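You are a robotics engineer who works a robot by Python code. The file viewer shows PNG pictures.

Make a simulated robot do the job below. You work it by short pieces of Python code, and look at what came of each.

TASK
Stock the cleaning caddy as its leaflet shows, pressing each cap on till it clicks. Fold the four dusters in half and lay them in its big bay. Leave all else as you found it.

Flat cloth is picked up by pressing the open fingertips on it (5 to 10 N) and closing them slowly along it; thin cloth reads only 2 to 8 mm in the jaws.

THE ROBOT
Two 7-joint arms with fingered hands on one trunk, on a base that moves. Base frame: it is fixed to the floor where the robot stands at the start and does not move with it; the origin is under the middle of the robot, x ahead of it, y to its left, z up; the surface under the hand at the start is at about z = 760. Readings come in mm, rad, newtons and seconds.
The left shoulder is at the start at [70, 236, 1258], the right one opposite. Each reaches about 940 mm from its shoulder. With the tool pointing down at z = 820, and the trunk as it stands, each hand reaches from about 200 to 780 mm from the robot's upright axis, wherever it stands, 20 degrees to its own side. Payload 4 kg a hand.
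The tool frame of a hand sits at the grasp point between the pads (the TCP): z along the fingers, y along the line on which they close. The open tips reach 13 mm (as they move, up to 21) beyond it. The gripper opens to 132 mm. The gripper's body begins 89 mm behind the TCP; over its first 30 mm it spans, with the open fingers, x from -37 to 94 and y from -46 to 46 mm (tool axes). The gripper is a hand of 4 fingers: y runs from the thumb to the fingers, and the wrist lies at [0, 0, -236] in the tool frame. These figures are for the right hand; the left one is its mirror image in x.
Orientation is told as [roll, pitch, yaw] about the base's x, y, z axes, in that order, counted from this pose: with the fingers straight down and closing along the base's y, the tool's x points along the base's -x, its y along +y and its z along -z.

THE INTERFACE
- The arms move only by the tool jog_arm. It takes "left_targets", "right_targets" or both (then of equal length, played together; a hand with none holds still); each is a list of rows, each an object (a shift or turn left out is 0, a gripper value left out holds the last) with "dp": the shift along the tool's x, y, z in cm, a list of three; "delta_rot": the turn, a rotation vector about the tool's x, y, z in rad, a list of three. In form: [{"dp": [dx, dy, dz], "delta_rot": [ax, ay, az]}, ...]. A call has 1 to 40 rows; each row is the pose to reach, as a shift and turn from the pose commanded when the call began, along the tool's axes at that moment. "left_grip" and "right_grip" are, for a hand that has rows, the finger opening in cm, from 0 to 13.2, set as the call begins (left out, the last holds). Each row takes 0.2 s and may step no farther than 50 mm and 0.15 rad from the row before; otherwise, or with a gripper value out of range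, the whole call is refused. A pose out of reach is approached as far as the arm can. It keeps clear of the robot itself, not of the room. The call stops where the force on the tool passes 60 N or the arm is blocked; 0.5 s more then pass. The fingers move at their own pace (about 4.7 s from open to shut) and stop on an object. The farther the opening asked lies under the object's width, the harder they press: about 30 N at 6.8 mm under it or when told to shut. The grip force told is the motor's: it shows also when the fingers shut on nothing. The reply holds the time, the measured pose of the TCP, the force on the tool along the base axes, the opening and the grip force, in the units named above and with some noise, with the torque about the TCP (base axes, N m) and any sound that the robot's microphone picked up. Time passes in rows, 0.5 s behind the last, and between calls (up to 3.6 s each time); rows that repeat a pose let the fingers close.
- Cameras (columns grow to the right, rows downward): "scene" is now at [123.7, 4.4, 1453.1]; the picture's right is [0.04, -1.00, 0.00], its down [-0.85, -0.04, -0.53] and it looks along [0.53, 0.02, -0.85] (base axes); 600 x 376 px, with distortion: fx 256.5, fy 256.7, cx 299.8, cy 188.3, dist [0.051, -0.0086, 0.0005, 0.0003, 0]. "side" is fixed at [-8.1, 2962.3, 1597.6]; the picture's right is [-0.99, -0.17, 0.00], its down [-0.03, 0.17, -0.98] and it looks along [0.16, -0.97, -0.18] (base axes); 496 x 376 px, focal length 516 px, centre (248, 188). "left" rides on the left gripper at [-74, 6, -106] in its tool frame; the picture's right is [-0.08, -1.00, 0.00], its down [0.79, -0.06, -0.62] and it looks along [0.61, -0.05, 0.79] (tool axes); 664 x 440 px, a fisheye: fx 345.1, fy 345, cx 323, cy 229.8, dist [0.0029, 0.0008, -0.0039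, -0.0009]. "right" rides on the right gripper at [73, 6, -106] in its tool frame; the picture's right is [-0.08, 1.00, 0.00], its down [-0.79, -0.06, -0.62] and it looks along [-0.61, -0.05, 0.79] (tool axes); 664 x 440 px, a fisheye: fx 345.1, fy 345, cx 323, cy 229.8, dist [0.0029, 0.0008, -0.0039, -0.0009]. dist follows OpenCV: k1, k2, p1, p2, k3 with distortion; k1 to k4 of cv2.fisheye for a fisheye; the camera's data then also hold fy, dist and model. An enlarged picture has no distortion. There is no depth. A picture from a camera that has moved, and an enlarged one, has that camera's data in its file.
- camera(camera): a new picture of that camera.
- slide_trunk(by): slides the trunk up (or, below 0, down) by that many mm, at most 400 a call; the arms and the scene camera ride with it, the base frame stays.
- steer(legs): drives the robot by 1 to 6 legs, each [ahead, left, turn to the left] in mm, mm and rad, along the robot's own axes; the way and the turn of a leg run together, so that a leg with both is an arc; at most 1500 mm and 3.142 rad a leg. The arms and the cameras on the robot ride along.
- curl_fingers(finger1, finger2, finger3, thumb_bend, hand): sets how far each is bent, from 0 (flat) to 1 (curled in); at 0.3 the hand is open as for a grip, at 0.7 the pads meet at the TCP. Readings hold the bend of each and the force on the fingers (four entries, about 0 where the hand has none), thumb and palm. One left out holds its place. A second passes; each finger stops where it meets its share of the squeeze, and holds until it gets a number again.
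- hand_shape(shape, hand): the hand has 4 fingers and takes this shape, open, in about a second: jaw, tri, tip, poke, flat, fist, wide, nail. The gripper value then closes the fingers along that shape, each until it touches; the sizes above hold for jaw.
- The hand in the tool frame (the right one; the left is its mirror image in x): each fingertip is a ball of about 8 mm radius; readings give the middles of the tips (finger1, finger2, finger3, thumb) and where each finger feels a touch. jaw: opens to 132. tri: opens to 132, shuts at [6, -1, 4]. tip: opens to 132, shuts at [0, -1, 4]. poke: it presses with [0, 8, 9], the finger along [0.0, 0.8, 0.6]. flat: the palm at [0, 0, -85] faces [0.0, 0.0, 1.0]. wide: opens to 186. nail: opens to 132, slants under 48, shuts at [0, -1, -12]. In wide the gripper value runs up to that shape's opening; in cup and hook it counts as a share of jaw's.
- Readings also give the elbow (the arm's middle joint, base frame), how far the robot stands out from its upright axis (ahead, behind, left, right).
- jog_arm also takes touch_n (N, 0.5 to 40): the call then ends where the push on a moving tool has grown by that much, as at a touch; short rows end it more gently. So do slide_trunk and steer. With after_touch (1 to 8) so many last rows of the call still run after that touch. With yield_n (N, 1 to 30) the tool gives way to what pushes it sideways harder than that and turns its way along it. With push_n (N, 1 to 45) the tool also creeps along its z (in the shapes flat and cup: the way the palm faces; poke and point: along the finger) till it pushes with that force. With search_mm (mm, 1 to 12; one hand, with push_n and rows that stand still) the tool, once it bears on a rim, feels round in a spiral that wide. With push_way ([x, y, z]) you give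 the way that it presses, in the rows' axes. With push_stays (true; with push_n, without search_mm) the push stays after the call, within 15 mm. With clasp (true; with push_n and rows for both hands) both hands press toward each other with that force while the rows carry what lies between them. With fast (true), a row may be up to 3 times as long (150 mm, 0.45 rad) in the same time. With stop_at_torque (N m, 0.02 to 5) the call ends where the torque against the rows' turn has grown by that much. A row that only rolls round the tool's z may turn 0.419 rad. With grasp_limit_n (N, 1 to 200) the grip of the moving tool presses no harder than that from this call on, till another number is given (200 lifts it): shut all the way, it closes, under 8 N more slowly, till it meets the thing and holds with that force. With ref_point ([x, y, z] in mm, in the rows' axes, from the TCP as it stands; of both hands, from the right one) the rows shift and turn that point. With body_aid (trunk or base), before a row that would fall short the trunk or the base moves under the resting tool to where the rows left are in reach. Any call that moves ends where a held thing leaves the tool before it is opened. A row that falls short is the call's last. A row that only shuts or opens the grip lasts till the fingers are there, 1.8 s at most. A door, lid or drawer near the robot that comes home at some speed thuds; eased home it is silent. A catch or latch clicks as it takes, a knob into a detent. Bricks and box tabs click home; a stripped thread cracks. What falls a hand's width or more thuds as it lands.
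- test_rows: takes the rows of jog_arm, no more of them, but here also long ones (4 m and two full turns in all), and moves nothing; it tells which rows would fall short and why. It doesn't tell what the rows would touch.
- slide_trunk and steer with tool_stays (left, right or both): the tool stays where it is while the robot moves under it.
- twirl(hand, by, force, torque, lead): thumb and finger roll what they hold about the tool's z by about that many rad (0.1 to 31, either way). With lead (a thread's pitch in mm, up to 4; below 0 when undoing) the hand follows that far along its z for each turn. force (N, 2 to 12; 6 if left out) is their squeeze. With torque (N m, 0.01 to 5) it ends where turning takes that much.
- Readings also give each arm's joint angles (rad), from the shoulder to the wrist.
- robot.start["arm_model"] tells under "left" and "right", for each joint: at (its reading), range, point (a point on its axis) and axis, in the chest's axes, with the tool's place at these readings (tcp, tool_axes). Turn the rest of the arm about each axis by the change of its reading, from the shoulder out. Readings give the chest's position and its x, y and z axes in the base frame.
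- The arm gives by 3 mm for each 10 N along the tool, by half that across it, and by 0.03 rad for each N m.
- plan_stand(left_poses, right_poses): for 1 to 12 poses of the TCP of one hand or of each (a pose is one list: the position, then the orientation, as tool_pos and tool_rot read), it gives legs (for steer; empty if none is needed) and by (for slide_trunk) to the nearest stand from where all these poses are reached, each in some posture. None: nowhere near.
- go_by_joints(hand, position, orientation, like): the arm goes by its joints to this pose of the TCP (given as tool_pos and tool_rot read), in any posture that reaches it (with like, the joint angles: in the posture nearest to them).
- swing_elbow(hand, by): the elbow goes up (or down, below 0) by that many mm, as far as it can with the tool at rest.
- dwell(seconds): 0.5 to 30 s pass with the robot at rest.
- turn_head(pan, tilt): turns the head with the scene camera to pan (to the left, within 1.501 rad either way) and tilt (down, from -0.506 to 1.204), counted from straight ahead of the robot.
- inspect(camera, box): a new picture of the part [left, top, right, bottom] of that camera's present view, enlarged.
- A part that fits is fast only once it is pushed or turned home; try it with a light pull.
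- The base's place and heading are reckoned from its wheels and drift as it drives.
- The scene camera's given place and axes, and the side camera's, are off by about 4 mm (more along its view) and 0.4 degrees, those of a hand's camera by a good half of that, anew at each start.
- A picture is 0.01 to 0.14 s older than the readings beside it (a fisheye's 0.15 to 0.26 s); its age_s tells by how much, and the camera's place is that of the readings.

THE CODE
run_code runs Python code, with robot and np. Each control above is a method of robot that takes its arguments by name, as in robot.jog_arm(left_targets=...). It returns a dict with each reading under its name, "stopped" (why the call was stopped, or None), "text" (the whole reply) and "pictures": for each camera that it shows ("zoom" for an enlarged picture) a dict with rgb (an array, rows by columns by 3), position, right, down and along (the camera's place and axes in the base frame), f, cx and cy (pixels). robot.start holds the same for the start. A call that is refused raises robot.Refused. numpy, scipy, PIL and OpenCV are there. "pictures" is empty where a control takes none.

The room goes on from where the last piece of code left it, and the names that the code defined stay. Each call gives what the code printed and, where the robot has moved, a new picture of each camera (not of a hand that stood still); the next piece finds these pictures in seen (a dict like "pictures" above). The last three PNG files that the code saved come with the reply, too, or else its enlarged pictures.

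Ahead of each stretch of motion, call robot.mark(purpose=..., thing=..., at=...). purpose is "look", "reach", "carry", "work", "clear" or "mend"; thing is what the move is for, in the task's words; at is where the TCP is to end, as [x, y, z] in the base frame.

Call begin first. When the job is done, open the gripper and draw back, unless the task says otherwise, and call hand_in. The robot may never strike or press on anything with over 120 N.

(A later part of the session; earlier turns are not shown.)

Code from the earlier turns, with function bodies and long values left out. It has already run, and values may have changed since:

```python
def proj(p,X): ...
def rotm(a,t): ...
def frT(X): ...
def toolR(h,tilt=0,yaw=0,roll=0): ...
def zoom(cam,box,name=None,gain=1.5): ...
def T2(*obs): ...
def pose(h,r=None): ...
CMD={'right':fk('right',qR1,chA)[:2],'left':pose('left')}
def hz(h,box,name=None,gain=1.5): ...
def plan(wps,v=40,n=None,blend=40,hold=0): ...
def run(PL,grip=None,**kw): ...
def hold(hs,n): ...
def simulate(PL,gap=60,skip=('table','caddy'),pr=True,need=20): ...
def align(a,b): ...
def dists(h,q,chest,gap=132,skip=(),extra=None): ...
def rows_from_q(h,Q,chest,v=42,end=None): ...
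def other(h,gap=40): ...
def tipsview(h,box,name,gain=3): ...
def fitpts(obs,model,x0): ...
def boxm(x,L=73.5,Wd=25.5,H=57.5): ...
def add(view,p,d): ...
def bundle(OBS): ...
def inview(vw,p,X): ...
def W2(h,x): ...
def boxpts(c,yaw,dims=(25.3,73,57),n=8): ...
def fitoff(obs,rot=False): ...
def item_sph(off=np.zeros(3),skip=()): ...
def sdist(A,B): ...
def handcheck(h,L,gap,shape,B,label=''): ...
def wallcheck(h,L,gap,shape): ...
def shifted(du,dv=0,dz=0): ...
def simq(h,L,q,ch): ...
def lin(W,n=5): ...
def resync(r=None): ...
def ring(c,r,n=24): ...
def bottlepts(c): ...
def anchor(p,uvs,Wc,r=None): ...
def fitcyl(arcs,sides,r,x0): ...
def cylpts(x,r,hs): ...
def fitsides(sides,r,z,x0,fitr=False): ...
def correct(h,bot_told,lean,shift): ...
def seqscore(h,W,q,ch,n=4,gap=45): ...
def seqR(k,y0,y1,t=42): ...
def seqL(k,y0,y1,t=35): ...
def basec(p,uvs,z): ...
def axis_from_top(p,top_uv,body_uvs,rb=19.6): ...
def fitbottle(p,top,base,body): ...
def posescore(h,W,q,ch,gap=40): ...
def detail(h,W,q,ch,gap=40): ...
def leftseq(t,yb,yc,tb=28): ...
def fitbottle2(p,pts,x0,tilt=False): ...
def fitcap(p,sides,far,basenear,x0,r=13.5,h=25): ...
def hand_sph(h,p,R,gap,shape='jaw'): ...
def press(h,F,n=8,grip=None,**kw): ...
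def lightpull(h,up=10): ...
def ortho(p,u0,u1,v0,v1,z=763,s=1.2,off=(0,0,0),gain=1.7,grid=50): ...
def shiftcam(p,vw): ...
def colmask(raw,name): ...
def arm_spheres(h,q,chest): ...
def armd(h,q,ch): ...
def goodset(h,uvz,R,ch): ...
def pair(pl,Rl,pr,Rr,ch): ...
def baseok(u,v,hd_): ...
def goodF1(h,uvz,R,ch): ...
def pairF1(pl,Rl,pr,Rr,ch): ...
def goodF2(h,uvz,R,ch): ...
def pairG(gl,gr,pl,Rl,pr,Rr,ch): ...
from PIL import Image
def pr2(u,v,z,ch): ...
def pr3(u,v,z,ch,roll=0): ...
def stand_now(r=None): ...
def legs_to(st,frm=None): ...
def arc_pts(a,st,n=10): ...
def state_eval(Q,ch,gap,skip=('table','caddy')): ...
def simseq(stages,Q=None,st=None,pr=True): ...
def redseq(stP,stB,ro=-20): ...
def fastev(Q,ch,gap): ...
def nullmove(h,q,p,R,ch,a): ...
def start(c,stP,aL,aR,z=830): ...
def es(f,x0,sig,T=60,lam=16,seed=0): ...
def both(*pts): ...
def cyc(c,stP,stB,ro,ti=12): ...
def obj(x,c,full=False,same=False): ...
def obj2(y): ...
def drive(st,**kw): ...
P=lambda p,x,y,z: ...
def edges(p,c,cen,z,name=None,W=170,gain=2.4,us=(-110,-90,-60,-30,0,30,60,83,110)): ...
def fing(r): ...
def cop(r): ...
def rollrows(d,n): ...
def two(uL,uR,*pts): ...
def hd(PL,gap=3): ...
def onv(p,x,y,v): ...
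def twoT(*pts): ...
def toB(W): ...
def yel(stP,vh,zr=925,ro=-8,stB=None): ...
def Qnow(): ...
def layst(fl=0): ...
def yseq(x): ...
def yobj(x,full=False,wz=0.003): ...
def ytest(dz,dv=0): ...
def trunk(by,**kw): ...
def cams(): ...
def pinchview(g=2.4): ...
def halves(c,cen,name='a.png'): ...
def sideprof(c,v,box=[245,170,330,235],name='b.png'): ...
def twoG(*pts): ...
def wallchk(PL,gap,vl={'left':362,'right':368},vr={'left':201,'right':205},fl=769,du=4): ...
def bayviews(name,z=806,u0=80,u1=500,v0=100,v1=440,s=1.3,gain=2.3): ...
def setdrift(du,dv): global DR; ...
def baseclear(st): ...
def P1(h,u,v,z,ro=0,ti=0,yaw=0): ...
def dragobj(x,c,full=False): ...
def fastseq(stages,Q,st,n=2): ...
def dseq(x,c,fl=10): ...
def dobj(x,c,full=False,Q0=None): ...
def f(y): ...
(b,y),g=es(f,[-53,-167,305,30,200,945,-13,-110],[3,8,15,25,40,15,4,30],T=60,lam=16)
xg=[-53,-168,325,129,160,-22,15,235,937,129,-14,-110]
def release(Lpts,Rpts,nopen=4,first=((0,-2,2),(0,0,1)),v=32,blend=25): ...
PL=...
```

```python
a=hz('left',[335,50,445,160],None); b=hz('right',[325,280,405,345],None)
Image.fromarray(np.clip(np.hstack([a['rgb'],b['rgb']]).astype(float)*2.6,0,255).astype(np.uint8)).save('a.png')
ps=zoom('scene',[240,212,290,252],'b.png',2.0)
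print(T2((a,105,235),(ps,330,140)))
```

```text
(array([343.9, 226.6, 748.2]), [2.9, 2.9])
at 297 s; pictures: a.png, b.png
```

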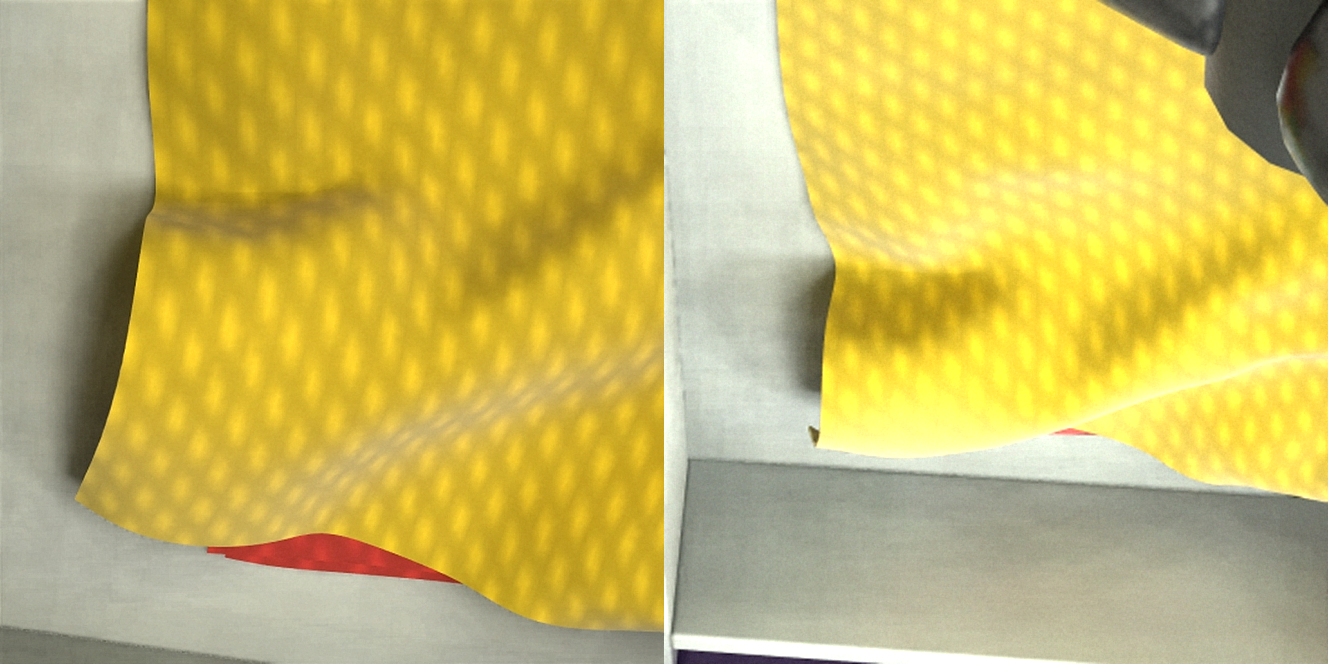

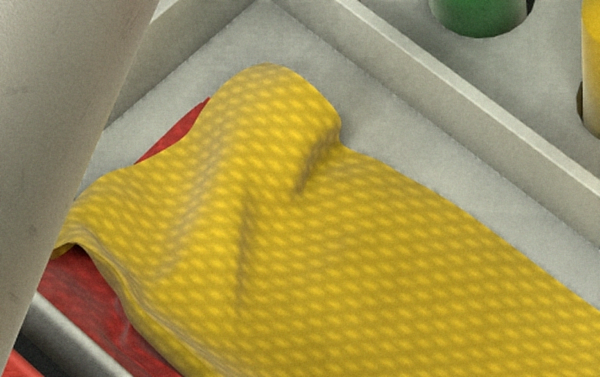

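```python
stG=(-168+5,325-12,-53,129); s=stand_now()
mid=(s[0]+(stG[0]-s[0])*0.38,s[1]+(stG[1]-s[1])*0.38,s[2]+(stG[2]-s[2])*0.38,s[3])
_=simseq([('drive','base',mid,21),('drive','base',stG,21)]); print(baseclear(mid),baseclear(stG))
robot.mark(purpose='reach',thing='green duster',at=frT([439,-34,778]).tolist())
r=drive(mid)
pr_,pl_=cams(); ims=[]
for h,p,w in (('left',pl_,45),('right',pr_,30)):
    x,y=proj(p,[frT([360,232,775])])[0]; print(h,x,y)
    ims.append(hz(h,[int(x-w),int(max(0,y-w)),int(x+w),int(y+w)],None)['rgb'])
Image.fromarray(np.clip(np.hstack(ims).astype(float)*2.8,0,255).astype(np.uint8)).save('a.png')
```

```text
drive    lt(31, 'shelfU', 12) lm(0.29, 6) rt(102, 'bottles', 26) rm(0.35, 5) as(201.7, 8, 10) hs(157.6, 3, 15) E0.0 
         [ 0.56 -0.04 -0.18  1.28 -0.01 -1.71 -0.42] [ 1.54  0.45 -1.98  1.89 -1.11 -0.29  0.43]
drive    lt(43, 'arm', -1) lm(0.29, 6) rt(105, 'bottles', 26) rm(0.35, 5) as(201.7, 8, 10) hs(157.6, 3, 15) E0.0 
         [ 0.56 -0.04 -0.18  1.28 -0.01 -1.71 -0.42] [ 1.54  0.45 -1.98  1.89 -1.11 -0.29  0.43]
48.7270383172097 23.716085398032135
leg [113.391 -74.78    0.016]
t=298.8 stopped=None base=[-220.9, 521.5, -0.87]
 left T[343.6  90.1 937.8] rot[ 0.084  0.106 -3.034] F[-0.2 -0.4 -0.6] gap 21.8 gf 0.1 q[ 0.56 -0.04 -0.18  1.28 -0.01 -1.72 -0.42]
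 right T[ 23.7  99.9 936.5] rot[-0.087 -0.105  0.105] F[-0.4 -0.4  0.2] gap 21.8 gf 0.0 q[ 1.54  0.45 -1.98  1.9  -1.11 -0.29  0.43] ['stops so far: 1']
[-170.7  532.5  -54.5  128.5]
left 503.40686710881266 127.33481794291498
right 439.491701616712 314.63330966095515
at 299 s; pictures: scene, right, left, side, a.png
```

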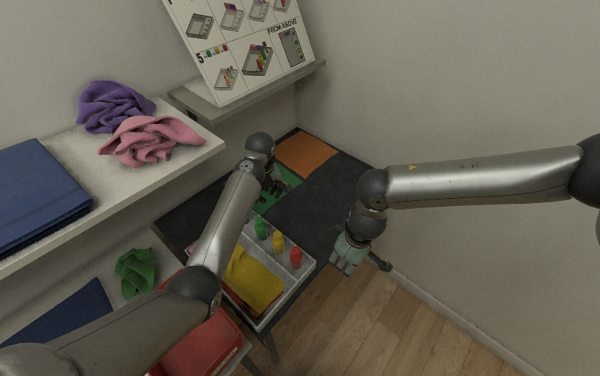

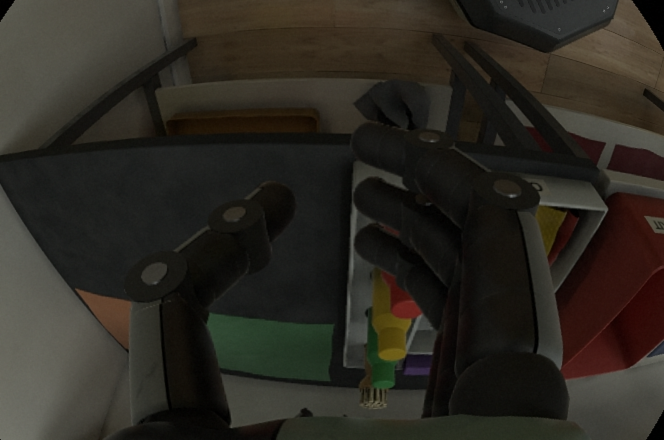

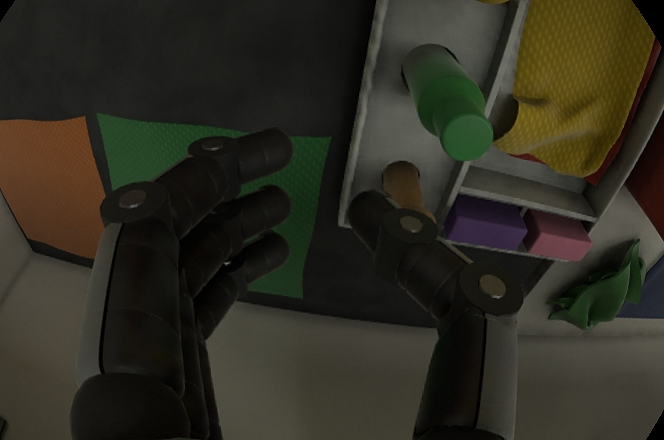

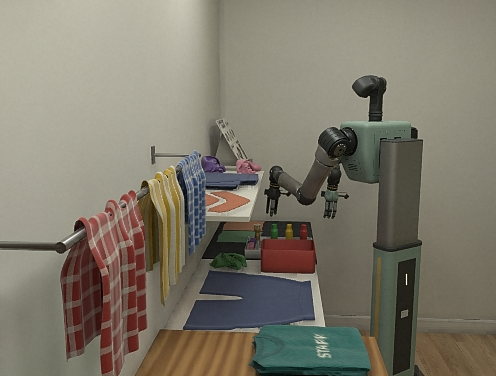

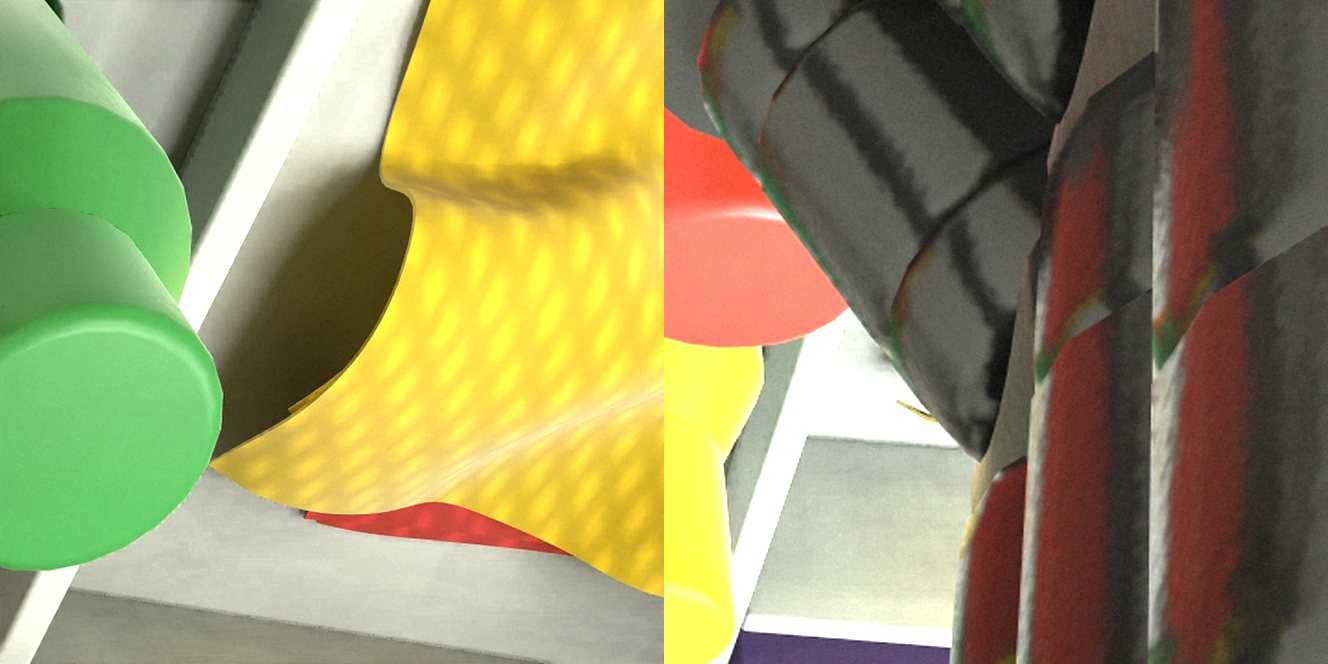

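```python
r=drive(stG)
pr_,pl_=cams(); ps=zoom('scene',[170,110,380,290],None)
ims=[ortho(p,90,710,-460,200,z=760,s=1.0,gain=g) for p,g in ((pl_,2.4),(ps,1.9))]
Image.fromarray(np.hstack([i[0] for i in ims])).save('a.png')
_=edges(pl_,'green',(540,-35),760,None,us=(-115,-100,-80,0,80))
```

```text
leg [ 181.591 -123.56     0.026]
t=301.2 stopped=None base=[-194.3, 301.3, -0.842]
 left T[ 363.4 -118.5  937.9] rot[ 0.086  0.106 -3.007] F[-0.2 -0.4 -0.1] gap 21.8 gf 0.1 q[ 0.56 -0.04 -0.18  1.28 -0.01 -1.72 -0.42]
 right T[  43.3 -116.9  936.4] rot[-0.089 -0.105  0.131] F[-0.3 -0.6  0.2] gap 21.8 gf 0.1 q[ 1.54  0.45 -1.98  1.9  -1.11 -0.29  0.43] ['stops so far: 1']
[-162.6  310.2  -53.   128.6]
  u 425: v 84.0 .. -162.0 mid -39.0 w 246.0
  u 440: v 82.5 .. -151.5 mid -34.5 w 234.0
  u 460: v 81.5 .. -153.0 mid -35.8 w 234.5
  u 540: v 76.5 .. -154.5 mid -39.0 w 231.0
  u 620: v -108.0 .. -153.5 mid -130.8 w 45.5
  v -135: u 402.5 .. 646.5
  v -35: u 409.5 .. 492.0
  v 65: u 411.0 .. 549.5
at 301 s; pictures: scene, right, left, side, a.png
```

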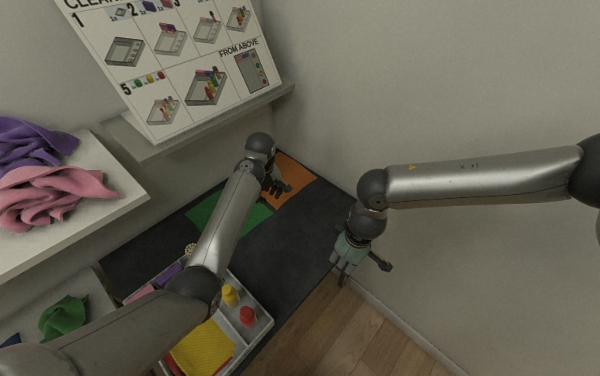

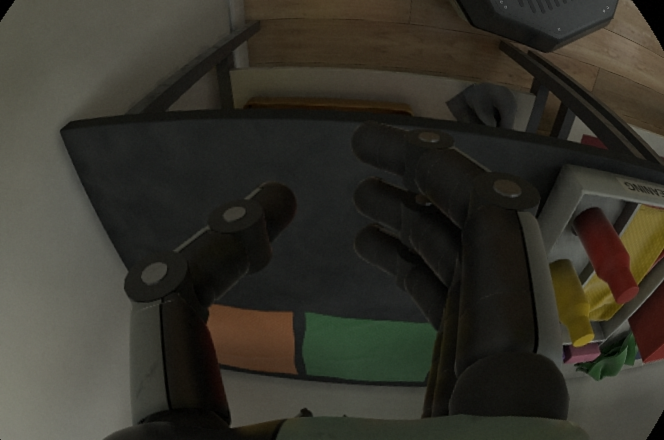

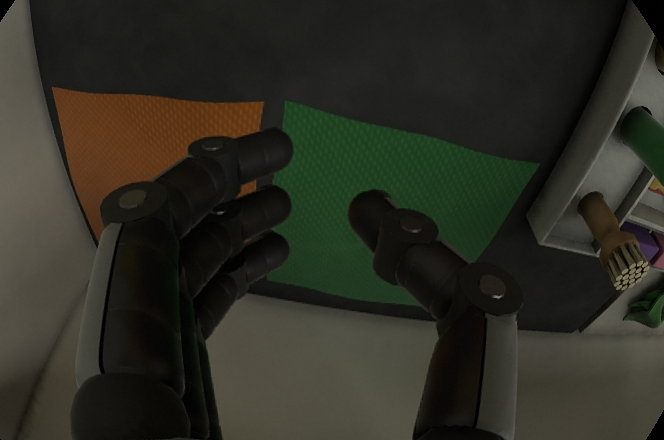

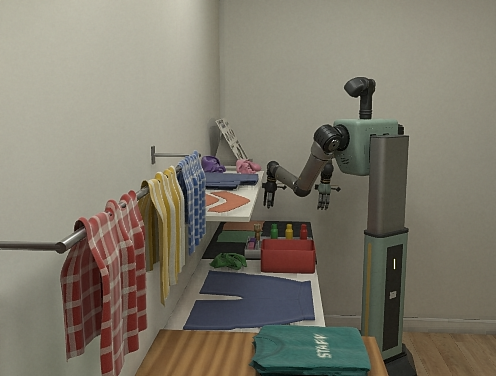

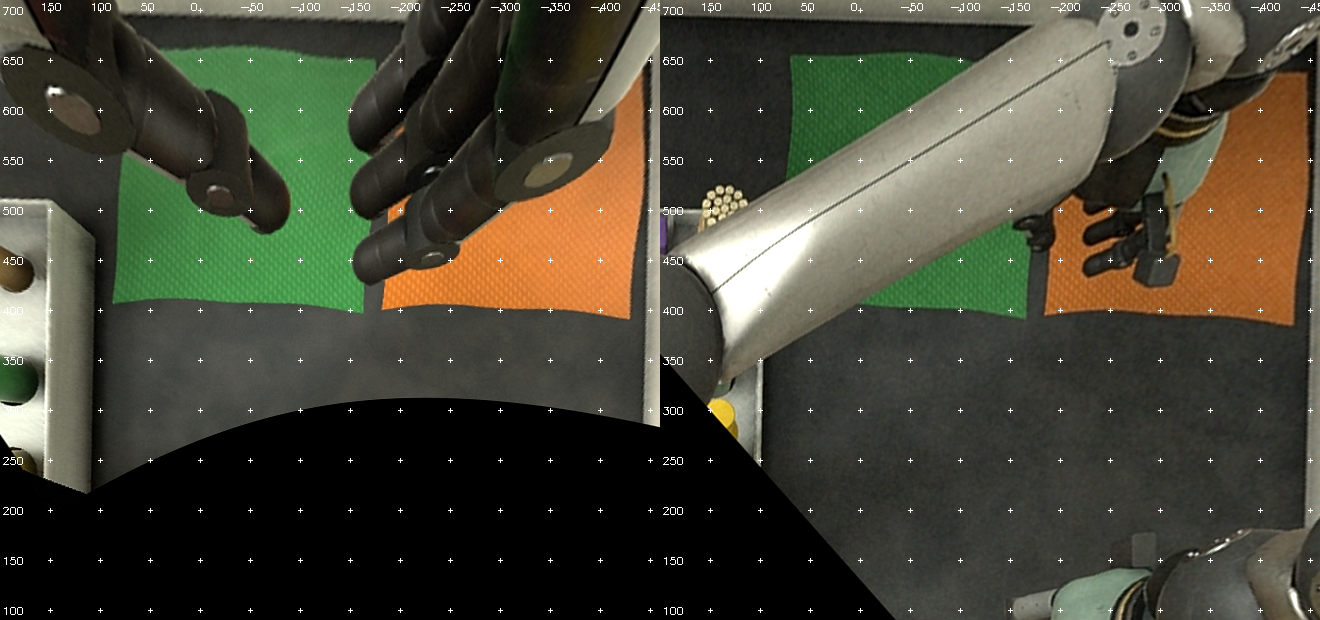

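```python
setdrift(1,-19)
RLd=toolR('left',0,0,0.6)
PL=plan({'left':[(frT([425,-55,850]),RLd),(frT([442,-39,800]),RLd),(frT([442,-39,777.5]),RLd)]},v=34,blend=30)
QQ=simulate(PL,52,need=25)
r=run(PL,{'left':52})
r=run(hold(['left'],5),push_n=6.5); _=cop(r)
```

```text
sim left 9 rows clear (60, 'shelfL', 12, 3) margin (0.31, 6, 0) err 0.1 q [ 0.67  0.06  0.03  0.65 -0.09 -1.32 -0.62]
t=303.3 stopped=None base=[-194.3, 301.4, -0.842]
 left T[442.5 -38.7 777.2] rot[-0.011  0.001 -3.059] F[-0.3 -0.4 -0.2] gap 51.6 gf 0.0 q[ 0.65  0.06  0.02  0.68 -0.1  -1.34 -0.6 ] ["left joints allow a turn about the tool's z of: [3.142, -4.538]", 'stops so far: 1']
    left off target [ 0.5  0.3 -0.3] clear [('shelfU', 71, 8), ('bottles', 99, 27)]
t=304.4 stopped=None base=[-194.4, 301.4, -0.842]
 left T[442.8 -39.7 772.9] rot[-0.005  0.002 -3.061] F[-1.7 -0.2  6.3] gap 51.8 gf 0.2 q[ 0.67  0.06  0.02  0.64 -0.1  -1.31 -0.61] ["left joints allow a turn about the tool's z of: [2.967, -4.363]", 'stops so far: 1']
    left off target [ 0.8 -0.7 -4.6] clear [('shelfU', 70, 8), ('bottles', 99, 27)]
   left F [-1.7 -0.1  6.3] cop v 0 u 5
   right F [-0.7  0.1  0.1] cop v -10 u 119
at 304 s; pictures: scene, left, side
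```

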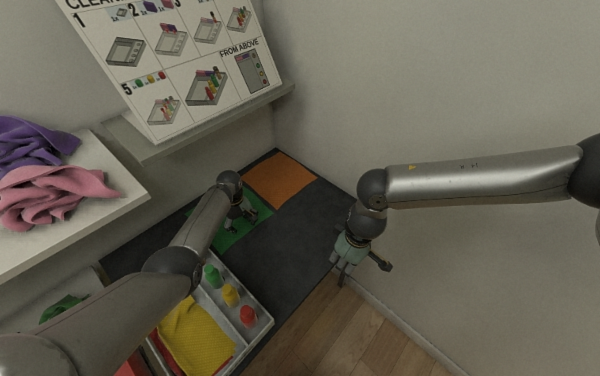

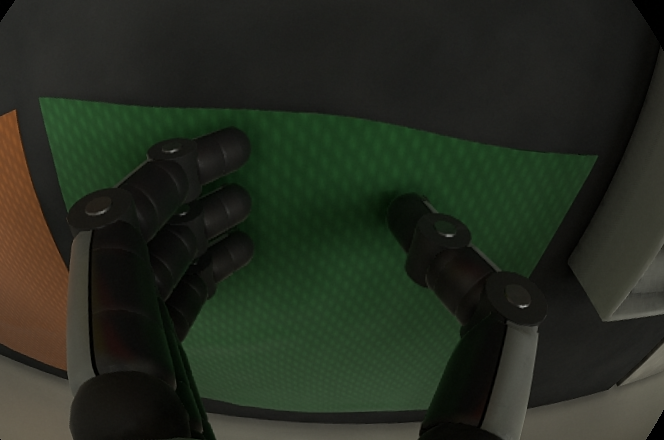

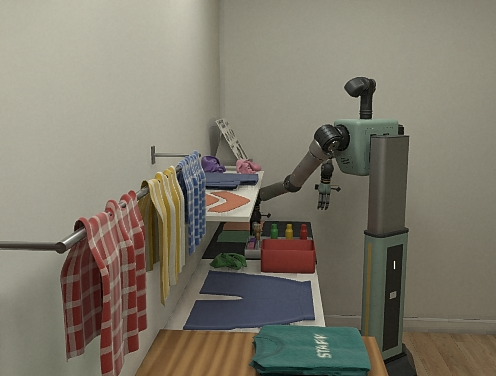

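```python
p0,R0d=CMD['left']
robot.mark(purpose='work',thing='green duster',at=frT([165,-46,773]).tolist())
PL=plan({'left':[(p0+frT([-60,-1.5,0]),R0d)]},v=16)
r=run(PL,push_n=6.5); _=cop(r)
```

```text
t=305.8 stopped=None base=[-194.3, 301.4, -0.842]
 left T[385.8 -40.6 772.9] rot[-0.004  0.007 -3.056] F[ 4.5 -0.3  6.9] gap 52.4 gf 0.1 q[ 0.5   0.   -0.03  0.92 -0.08 -1.42 -0.54] ["left joints allow a turn about the tool's z of: [4.887, -6.109]", 'stops so far: 1']
    left off target [2.9 0.7 0. ] clear [('chest', 76, 4), ('bottles', 100, 27)]
   left F [ 4.5 -0.7  6.9] cop v -17 u -16
   right F [-0.6 -0.2 -0.1] cop v 33 u 121
at 306 s; pictures: scene, left, side
```

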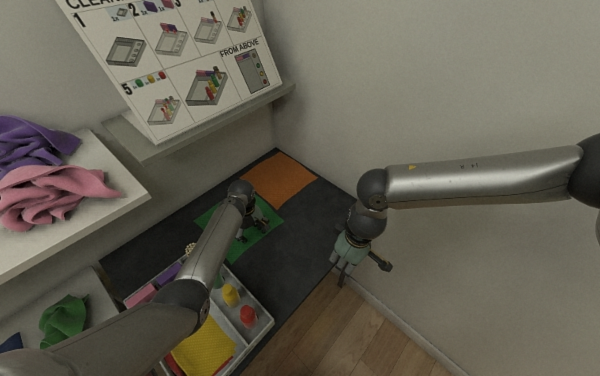

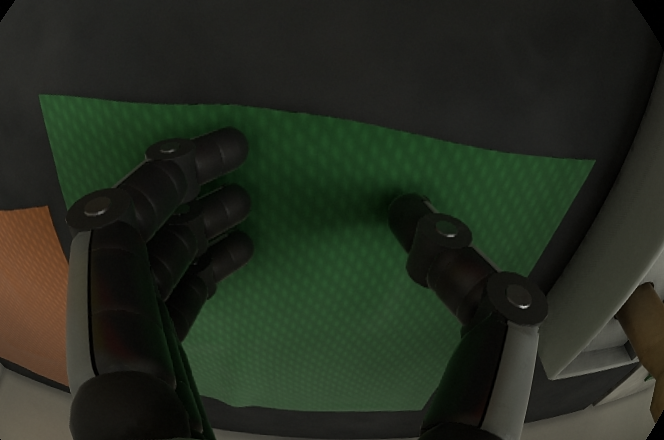

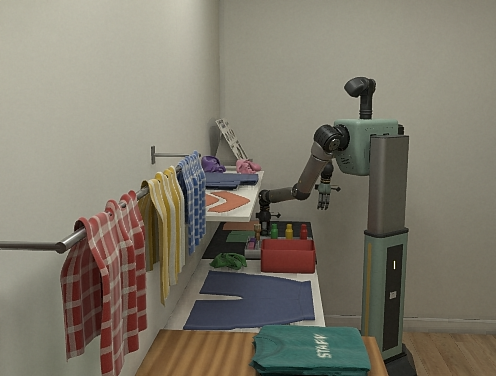

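```python
p0,R0d=CMD['left']
PL=plan({'left':[(p0+frT([-217,-7,0]),rotm([0,0,1.],np.radians(3))@R0d)]},v=24)
simulate(PL,52,need=25); handcheck('left',PL['left'],52,'jaw',np.vstack([other('right',22),hand_sph('right',*pose('right'),22)]),'to right')
r=run(PL,push_n=6.5); _=cop(r)
pr_,pl_=cams(); ps=zoom('scene',[220,180,370,330],None)
ims=[ortho(p,90,450,-220,130,z=760,s=1.3,gain=g) for p,g in ((pr_,2.4),(pl_,2.4),(ps,1.9))]
Image.fromarray(np.hstack([i[0] for i in ims])).save('a.png')
```

```text
sim left 11 rows clear (45, 'chest', 4, 9) margin (0.31, 2, 9) err 0.0 q [ 0.19 -0.09 -0.44  1.32  0.12 -1.54 -0.27]
   to right [209, 188, 166, 143, 121, 99, 79, 60, 45, 37, 35] (35.2, 25, 44)
t=308.5 stopped=None base=[-194.3, 301.4, -0.842]
 left T[168.2 -46.3 771.7] rot[-0.003  0.002 -3.009] F[ 4.9 -0.6  7.9] gap 52.4 gf 0.1 q[ 0.18 -0.09 -0.43  1.34  0.11 -1.54 -0.26] ["left joints allow a turn about the tool's z of: [5.411, -0.698]", 'stops so far: 1']
    left off target [-0.6  1.2 -1.2] clear [('chest', 46, 4), ('bottles', 93, 9)]
   left F [ 4.8 -1.   7.9] cop v 3 u -4
   right F [-0.6 -0.3  0.2] cop v 55 u 113
at 309 s; pictures: scene, left, side, a.png
```

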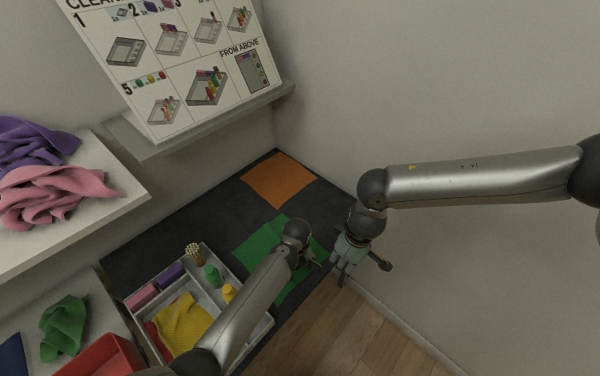

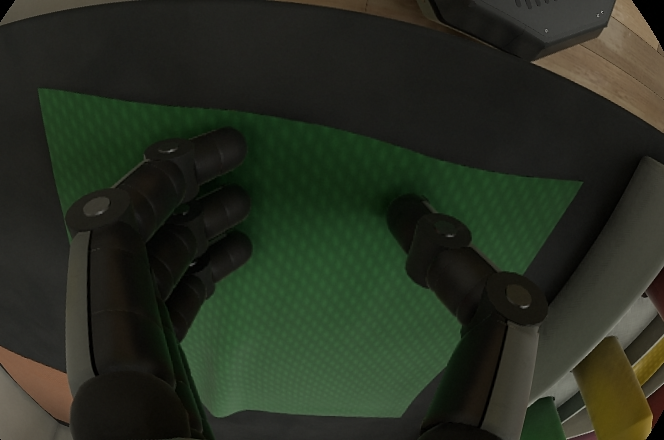

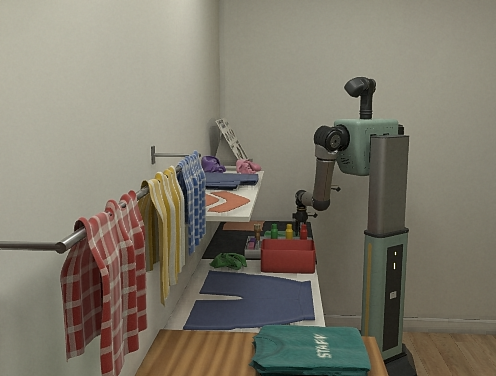

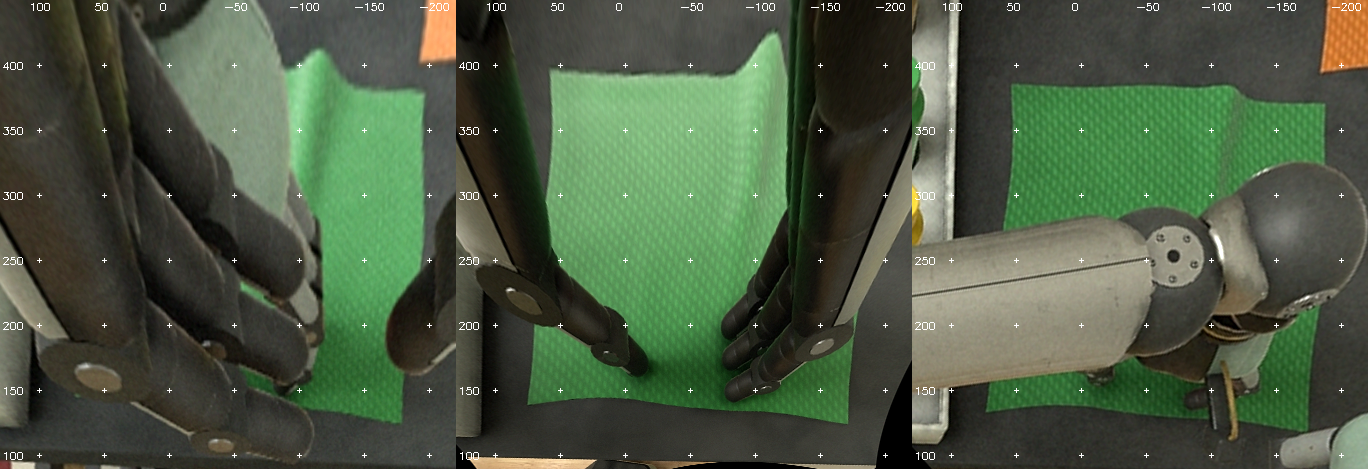

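```python
RLg=toolR('left',0,-4,0.0); RRg=toolR('right',0,-4,1.75)
p0,R0d=CMD['left']
PL=plan({'left':[(p0+frT([0,0,16]),R0d),(frT([250,-55,802]),RLg),(frT([346,-65,800]),RLg),(frT([346,-65,798]),RLg)],
         'right':[(CMD['right'][0]+frT([0,2,-2]),CMD['right'][1]),(frT([60,-90,905]),toolR('right',4,0,-3)),(frT([150,-55,835]),RRg),(frT([167,-50,798]),RRg)]},v=34,blend=25)
simulate(PL,52,need=25); print(hd(PL,52))
robot.mark(purpose='reach',thing='green duster',at=frT([346,-65,772]).tolist())
r=run(PL,{'left':52,'right':52},grasp_limit_n=28)
pr_,pl_=cams()
print('right'); i1=edges(pr_,'green',(262,-58),760.5,us=(-120,-110,-98,-80))
print('left'); i2=edges(pl_,'green',(262,-58),759.5,us=(20,40,60,83,110))
Image.fromarray(np.hstack([i1,i2])).save('a.png')
```

```text
sim left 11 rows clear (46, 'chest', 4, 0) margin (0.32, 2, 1) err 0.1 q [ 0.48 -0.04 -0.09  1.01 -0.07 -1.49 -0.55]
 sim right 11 rows clear (110, 'bottles', 18, 10) margin (0.3, 2, 10) err 0.1 q [ 1.23 -0.1  -2.04  1.01 -1.02 -0.04  0.31]
[20, 14, 28, 49, 59, 64, 50, 37, 24, 16, 14]
t=311.8 stopped=None base=[-194.3, 301.4, -0.842]
 left T[343.9 -64.2 793.6] rot[-0.005 -0.003 -3.131] F[-0.5 -0.4 -0.3] gap 52.4 gf 0.0 q[ 0.47 -0.04 -0.09  1.02 -0.08 -1.49 -0.54]
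 right T[166.5 -50.1 798.1] rot[0.031 0.    0.01 ] F[-0.1  0.2  0. ] gap 51.6 gf 0.1 q[ 1.23 -0.08 -2.03  1.04 -1.02 -0.06  0.32] ["left joints allow a turn about the tool's z of: [4.887, -2.443]", "right joints allow a turn about the tool's z of: [3.84, -3.665]", 'stops so far: 1']
    left off target [-2.1  0.8 -4.4] clear [('chest', 66, 4), ('bottles', 123, 27)]
    right off target [-0.5 -0.1  0.1] clear [('bottles', 110, 18), ('chest', 141, 4)]
right
  u 142: v 71.5 .. -173.5 mid -51.0 w 245.0
  u 152: v 70.0 .. -174.5 mid -52.2 w 244.5
  u 164: v 68.5 .. -176.0 mid -53.8 w 244.5
  u 182: v 66.0 .. -176.5 mid -55.2 w 242.5
  v -158: u 118.5 .. 203.0
  v -58: u 131.5 .. 282.0
  v 42: u 140.0 .. 175.0
left
  u 282: v 61.0 .. -186.0 mid -62.5 w 247.0
  u 302: v 58.0 .. -185.5 mid -63.8 w 243.5
  u 322: v 55.5 .. -184.5 mid -64.5 w 240.0
  u 345: v 54.0 .. -184.0 mid -65.0 w 238.0
  u 372: v 54.0 .. -103.5 mid -24.8 w 157.5
  v -158: u 255.0 .. 339.5
  v -58: u 268.5 .. 387.0
  v 42: u 250.5 .. 379.5
at 312 s; pictures: scene, right, left, side, a.png
```

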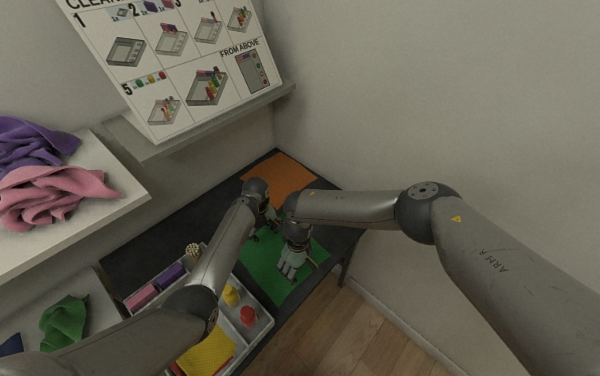

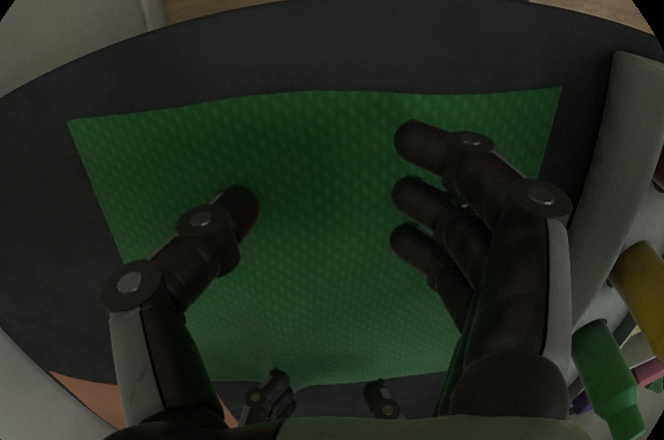

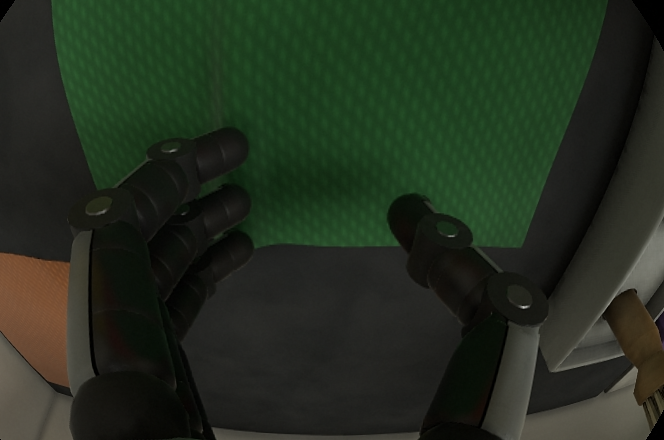

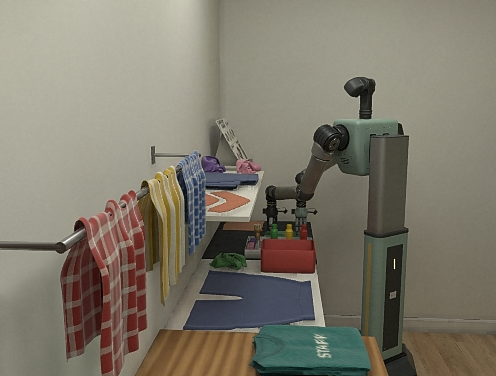

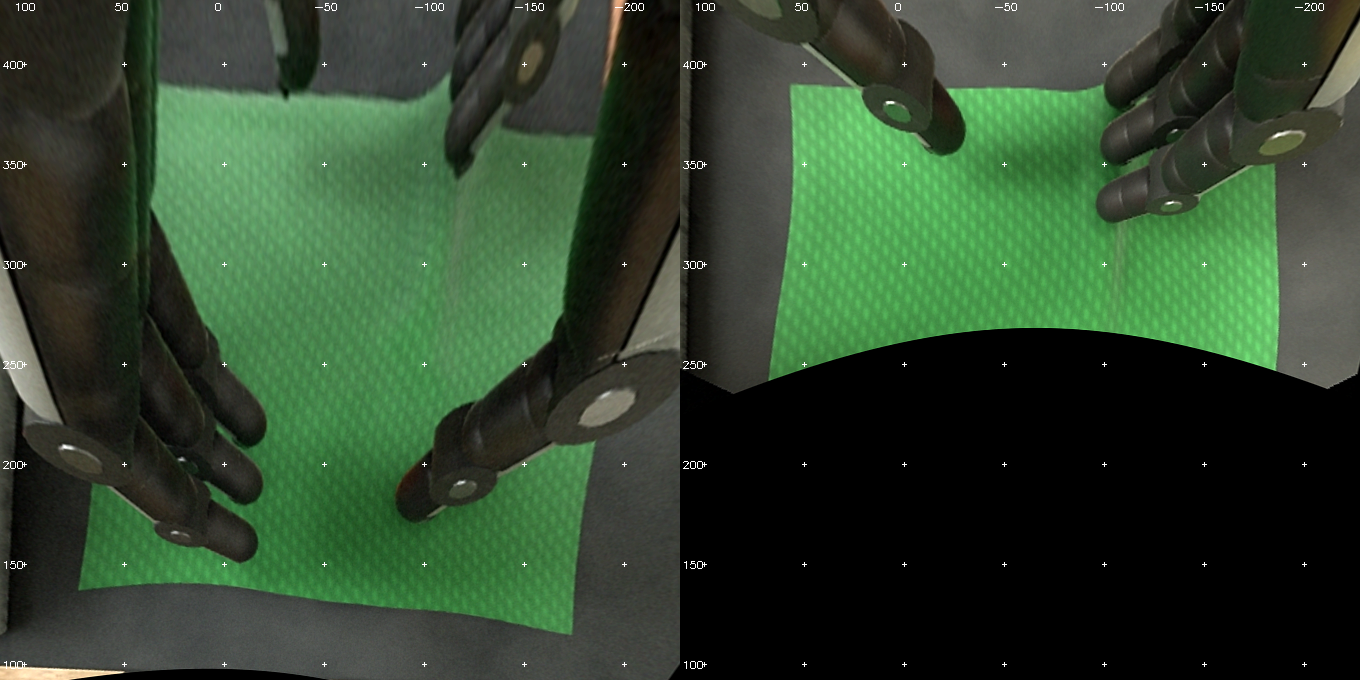

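```python
resync()
RLg=toolR('left',0,-4,0.25); RRg=toolR('right',0,-4,1.75)
PL=plan({'left':[(frT([343,-69,777.5]),RLg)],'right':[(frT([164.5,-56.5,778.5]),RRg)]},v=20)
simulate(PL,52,need=25); print(hd(PL,52))
r=run(PL)
r=run(hold(['left','right'],6),push_n=9); _=cop(r); fing(r)
```

```text
sim left 3 rows clear (67, 'chest', 4, 0) margin (0.36, 2, 2) err 0.2 q [ 0.51 -0.04 -0.1   0.91 -0.07 -1.42 -0.53]
 sim right 3 rows clear (112, 'bottles', 18, 0) margin (0.29, 2, 1) err 0.0 q [ 1.19 -0.11 -2.06  0.94 -0.99 -0.03  0.27]
[13, 13, 13]
t=312.9 stopped=None base=[-194.3, 301.4, -0.842]
 left T[342.4 -69.5 778. ] rot[-0.005 -0.003 -3.131] F[-0.2 -0.6 -0.1] gap 52.4 gf 0.0 q[ 0.5  -0.04 -0.1   0.94 -0.07 -1.44 -0.53]
 right T[165.4 -56.  778.9] rot[0.033 0.    0.01 ] F[-0.1  0.  -0.1] gap 51.6 gf 0.1 q[ 1.2  -0.1  -2.06  0.96 -0.99 -0.04  0.28] ["left joints allow a turn about the tool's z of: [4.887, -2.094]", "right joints allow a turn about the tool's z of: [4.189, -3.665]", 'stops so far: 1']
    left off target [-0.6 -0.5  0.5] clear [('chest', 68, 4), ('bottles', 123, 9)]
    right off target [0.9 0.5 0.4] clear [('bottles', 116, 18), ('chest', 135, 4)]
t=314.3 stopped=None base=[-194.4, 301.4, -0.842]
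 left T[342.3 -69.5 772.6] rot[-0.005 -0.002 -3.131] F[-2.7  2.  10.7] gap 52.0 gf 0.1 q[ 0.51 -0.04 -0.1   0.89 -0.07 -1.41 -0.53]
 right T[164.9 -56.2 773.9] rot[ 0.026 -0.002  0.009] F[-0.4  0.1 10.2] gap 51.6 gf 0.1 q[ 1.18 -0.12 -2.06  0.93 -0.98 -0.04  0.27] ["left joints allow a turn about the tool's z of: [4.887, -2.094]", "right joints allow a turn about the tool's z of: [4.189, -3.665]", 'stops so far: 1']
    left off target [-0.7 -0.5 -4.9] clear [('chest', 69, 4), ('bottles', 123, 9)]
    right off target [ 0.4  0.3 -4.6] clear [('bottles', 114, 18), ('chest', 133, 4)]
   left F [-2.5  2.2 10.7] cop v 12 u 6
   right F [-0.4  0.1 10.2] cop v -20 u -1
   left ff [0.1, 0.1, 0.0, 0.1, 0.1, 0.0] tips [[-23.4, 34.2, 5.7], [-0.4, 32.7, 5.5], [23.5, 32.7, 5.3], [0.0, -35.8, 3.9]] mean [-1.6, 0.65, 6.09]
   right ff [0.0, 0.0, 0.1, 0.1, 0.0, 0.0] tips [[22.4, 34.1, 4.8], [0.2, 34.6, 4.6], [-23.3, 33.9, 5.4], [0.3, -34.7, 3.1]] mean [-0.39, -0.06, 6.16]
at 314 s; pictures: scene, right, left, side
```

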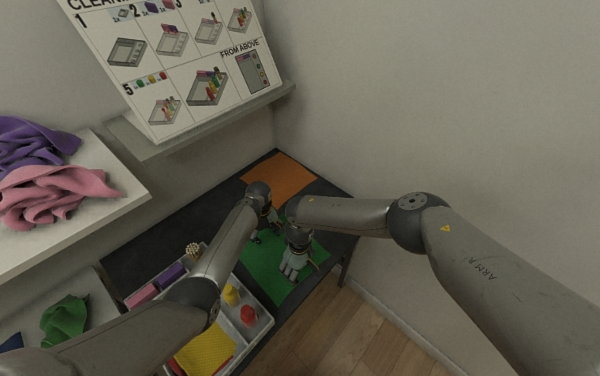

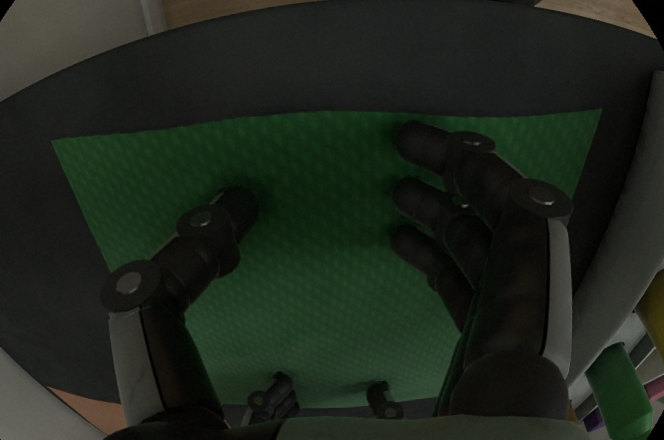

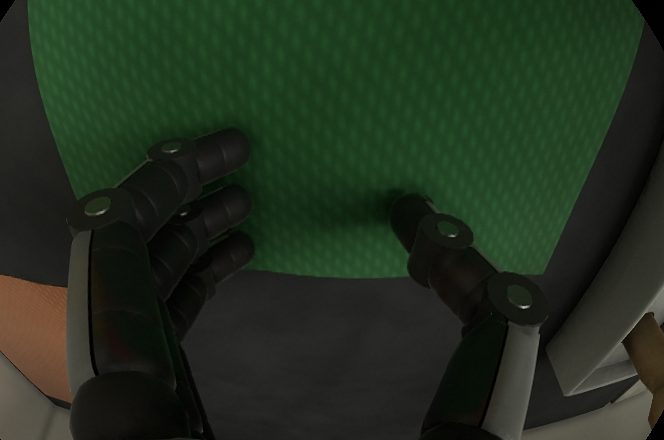

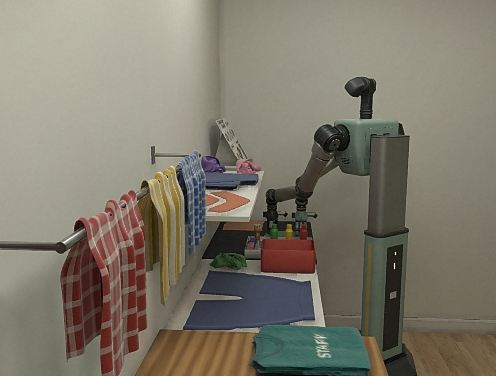

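```python
robot.mark(purpose='work',thing='green duster',at=frT([343,-69,772]).tolist())
r=run(rollrows({'left':-0.004,'right':0.0},9),{'left':13,'right':13},push_n=8.5); _=cop(r); fing(r)
pinchview(3.0); halves('green',(260,-60),'b.png')
```

```text
t=316.6 stopped=None base=[-194.4, 301.5, -0.842]
 left T[342.3 -70.8 771. ] rot[ 0.002  0.    -3.133] F[-0.6 -2.8 11.1] gap 5.6 gf 2.0 q[ 0.51 -0.04 -0.1   0.88 -0.07 -1.4  -0.53]
 right T[164.8 -53.6 772.2] rot[ 0.037 -0.002  0.012] F[-2.9  4.4 13.3] gap 8.0 gf 3.0 q[ 1.18 -0.12 -2.06  0.92 -0.98 -0.03  0.26] ["left joints allow a turn about the tool's z of: [4.887, -2.094]", "right joints allow a turn about the tool's z of: [4.189, -3.665]", 'stops so far: 1']
    left off target [-0.  -1.3 -1.6] clear [('chest', 69, 4), ('bottles', 122, 9)]
    right off target [-0.1  2.6 -1.7] clear [('bottles', 119, 18), ('chest', 132, 4)]
   left F [-0.8 -2.7 11.1] cop v 1 u 1
   right F [-2.5  4.6 13.3] cop v -1 u 6
   left ff [0.1, 0.1, 0.1, 0.1, 0.0, 0.1] tips [[-22.8, 5.4, 3.3], [0.3, 8.3, 3.4], [22.8, 4.6, 4.4], [0.3, -8.9, 0.5]] mean [-0.95, -1.66, 7.19]
   right ff [0.0, 0.1, 0.0, 0.0, 0.1, 0.1] tips [[22.6, 4.9, 2.8], [0.0, 5.7, 3.4], [-22.6, 1.1, 2.4], [0.0, -12.3, 0.1]] mean [-1.23, 0.38, 8.39]
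  u 140: v -3.5 .. -118.0 mid -60.8 w 114.5
  u 150: v -4.0 .. -117.5 mid -60.8 w 113.5
  u 160: v 37.0 .. -126.0 mid -44.5 w 163.0
  u 290: v -33.0 .. -75.0 mid -54.0 w 42.0
  u 310: v -43.5 .. -92.5 mid -68.0 w 49.0
  u 330: v -61.5 .. -68.5 mid -65.0 w 7.0
  u 343: v -46.0 .. -46.0 mid -46.0 w 0.0
  u 360: v -72.5 .. -74.5 mid -73.5 w 2.0
  u 370: v -66.5 .. -68.5 mid -67.5 w 2.0
at 317 s; pictures: scene, right, left, side, a.png, b.png
```

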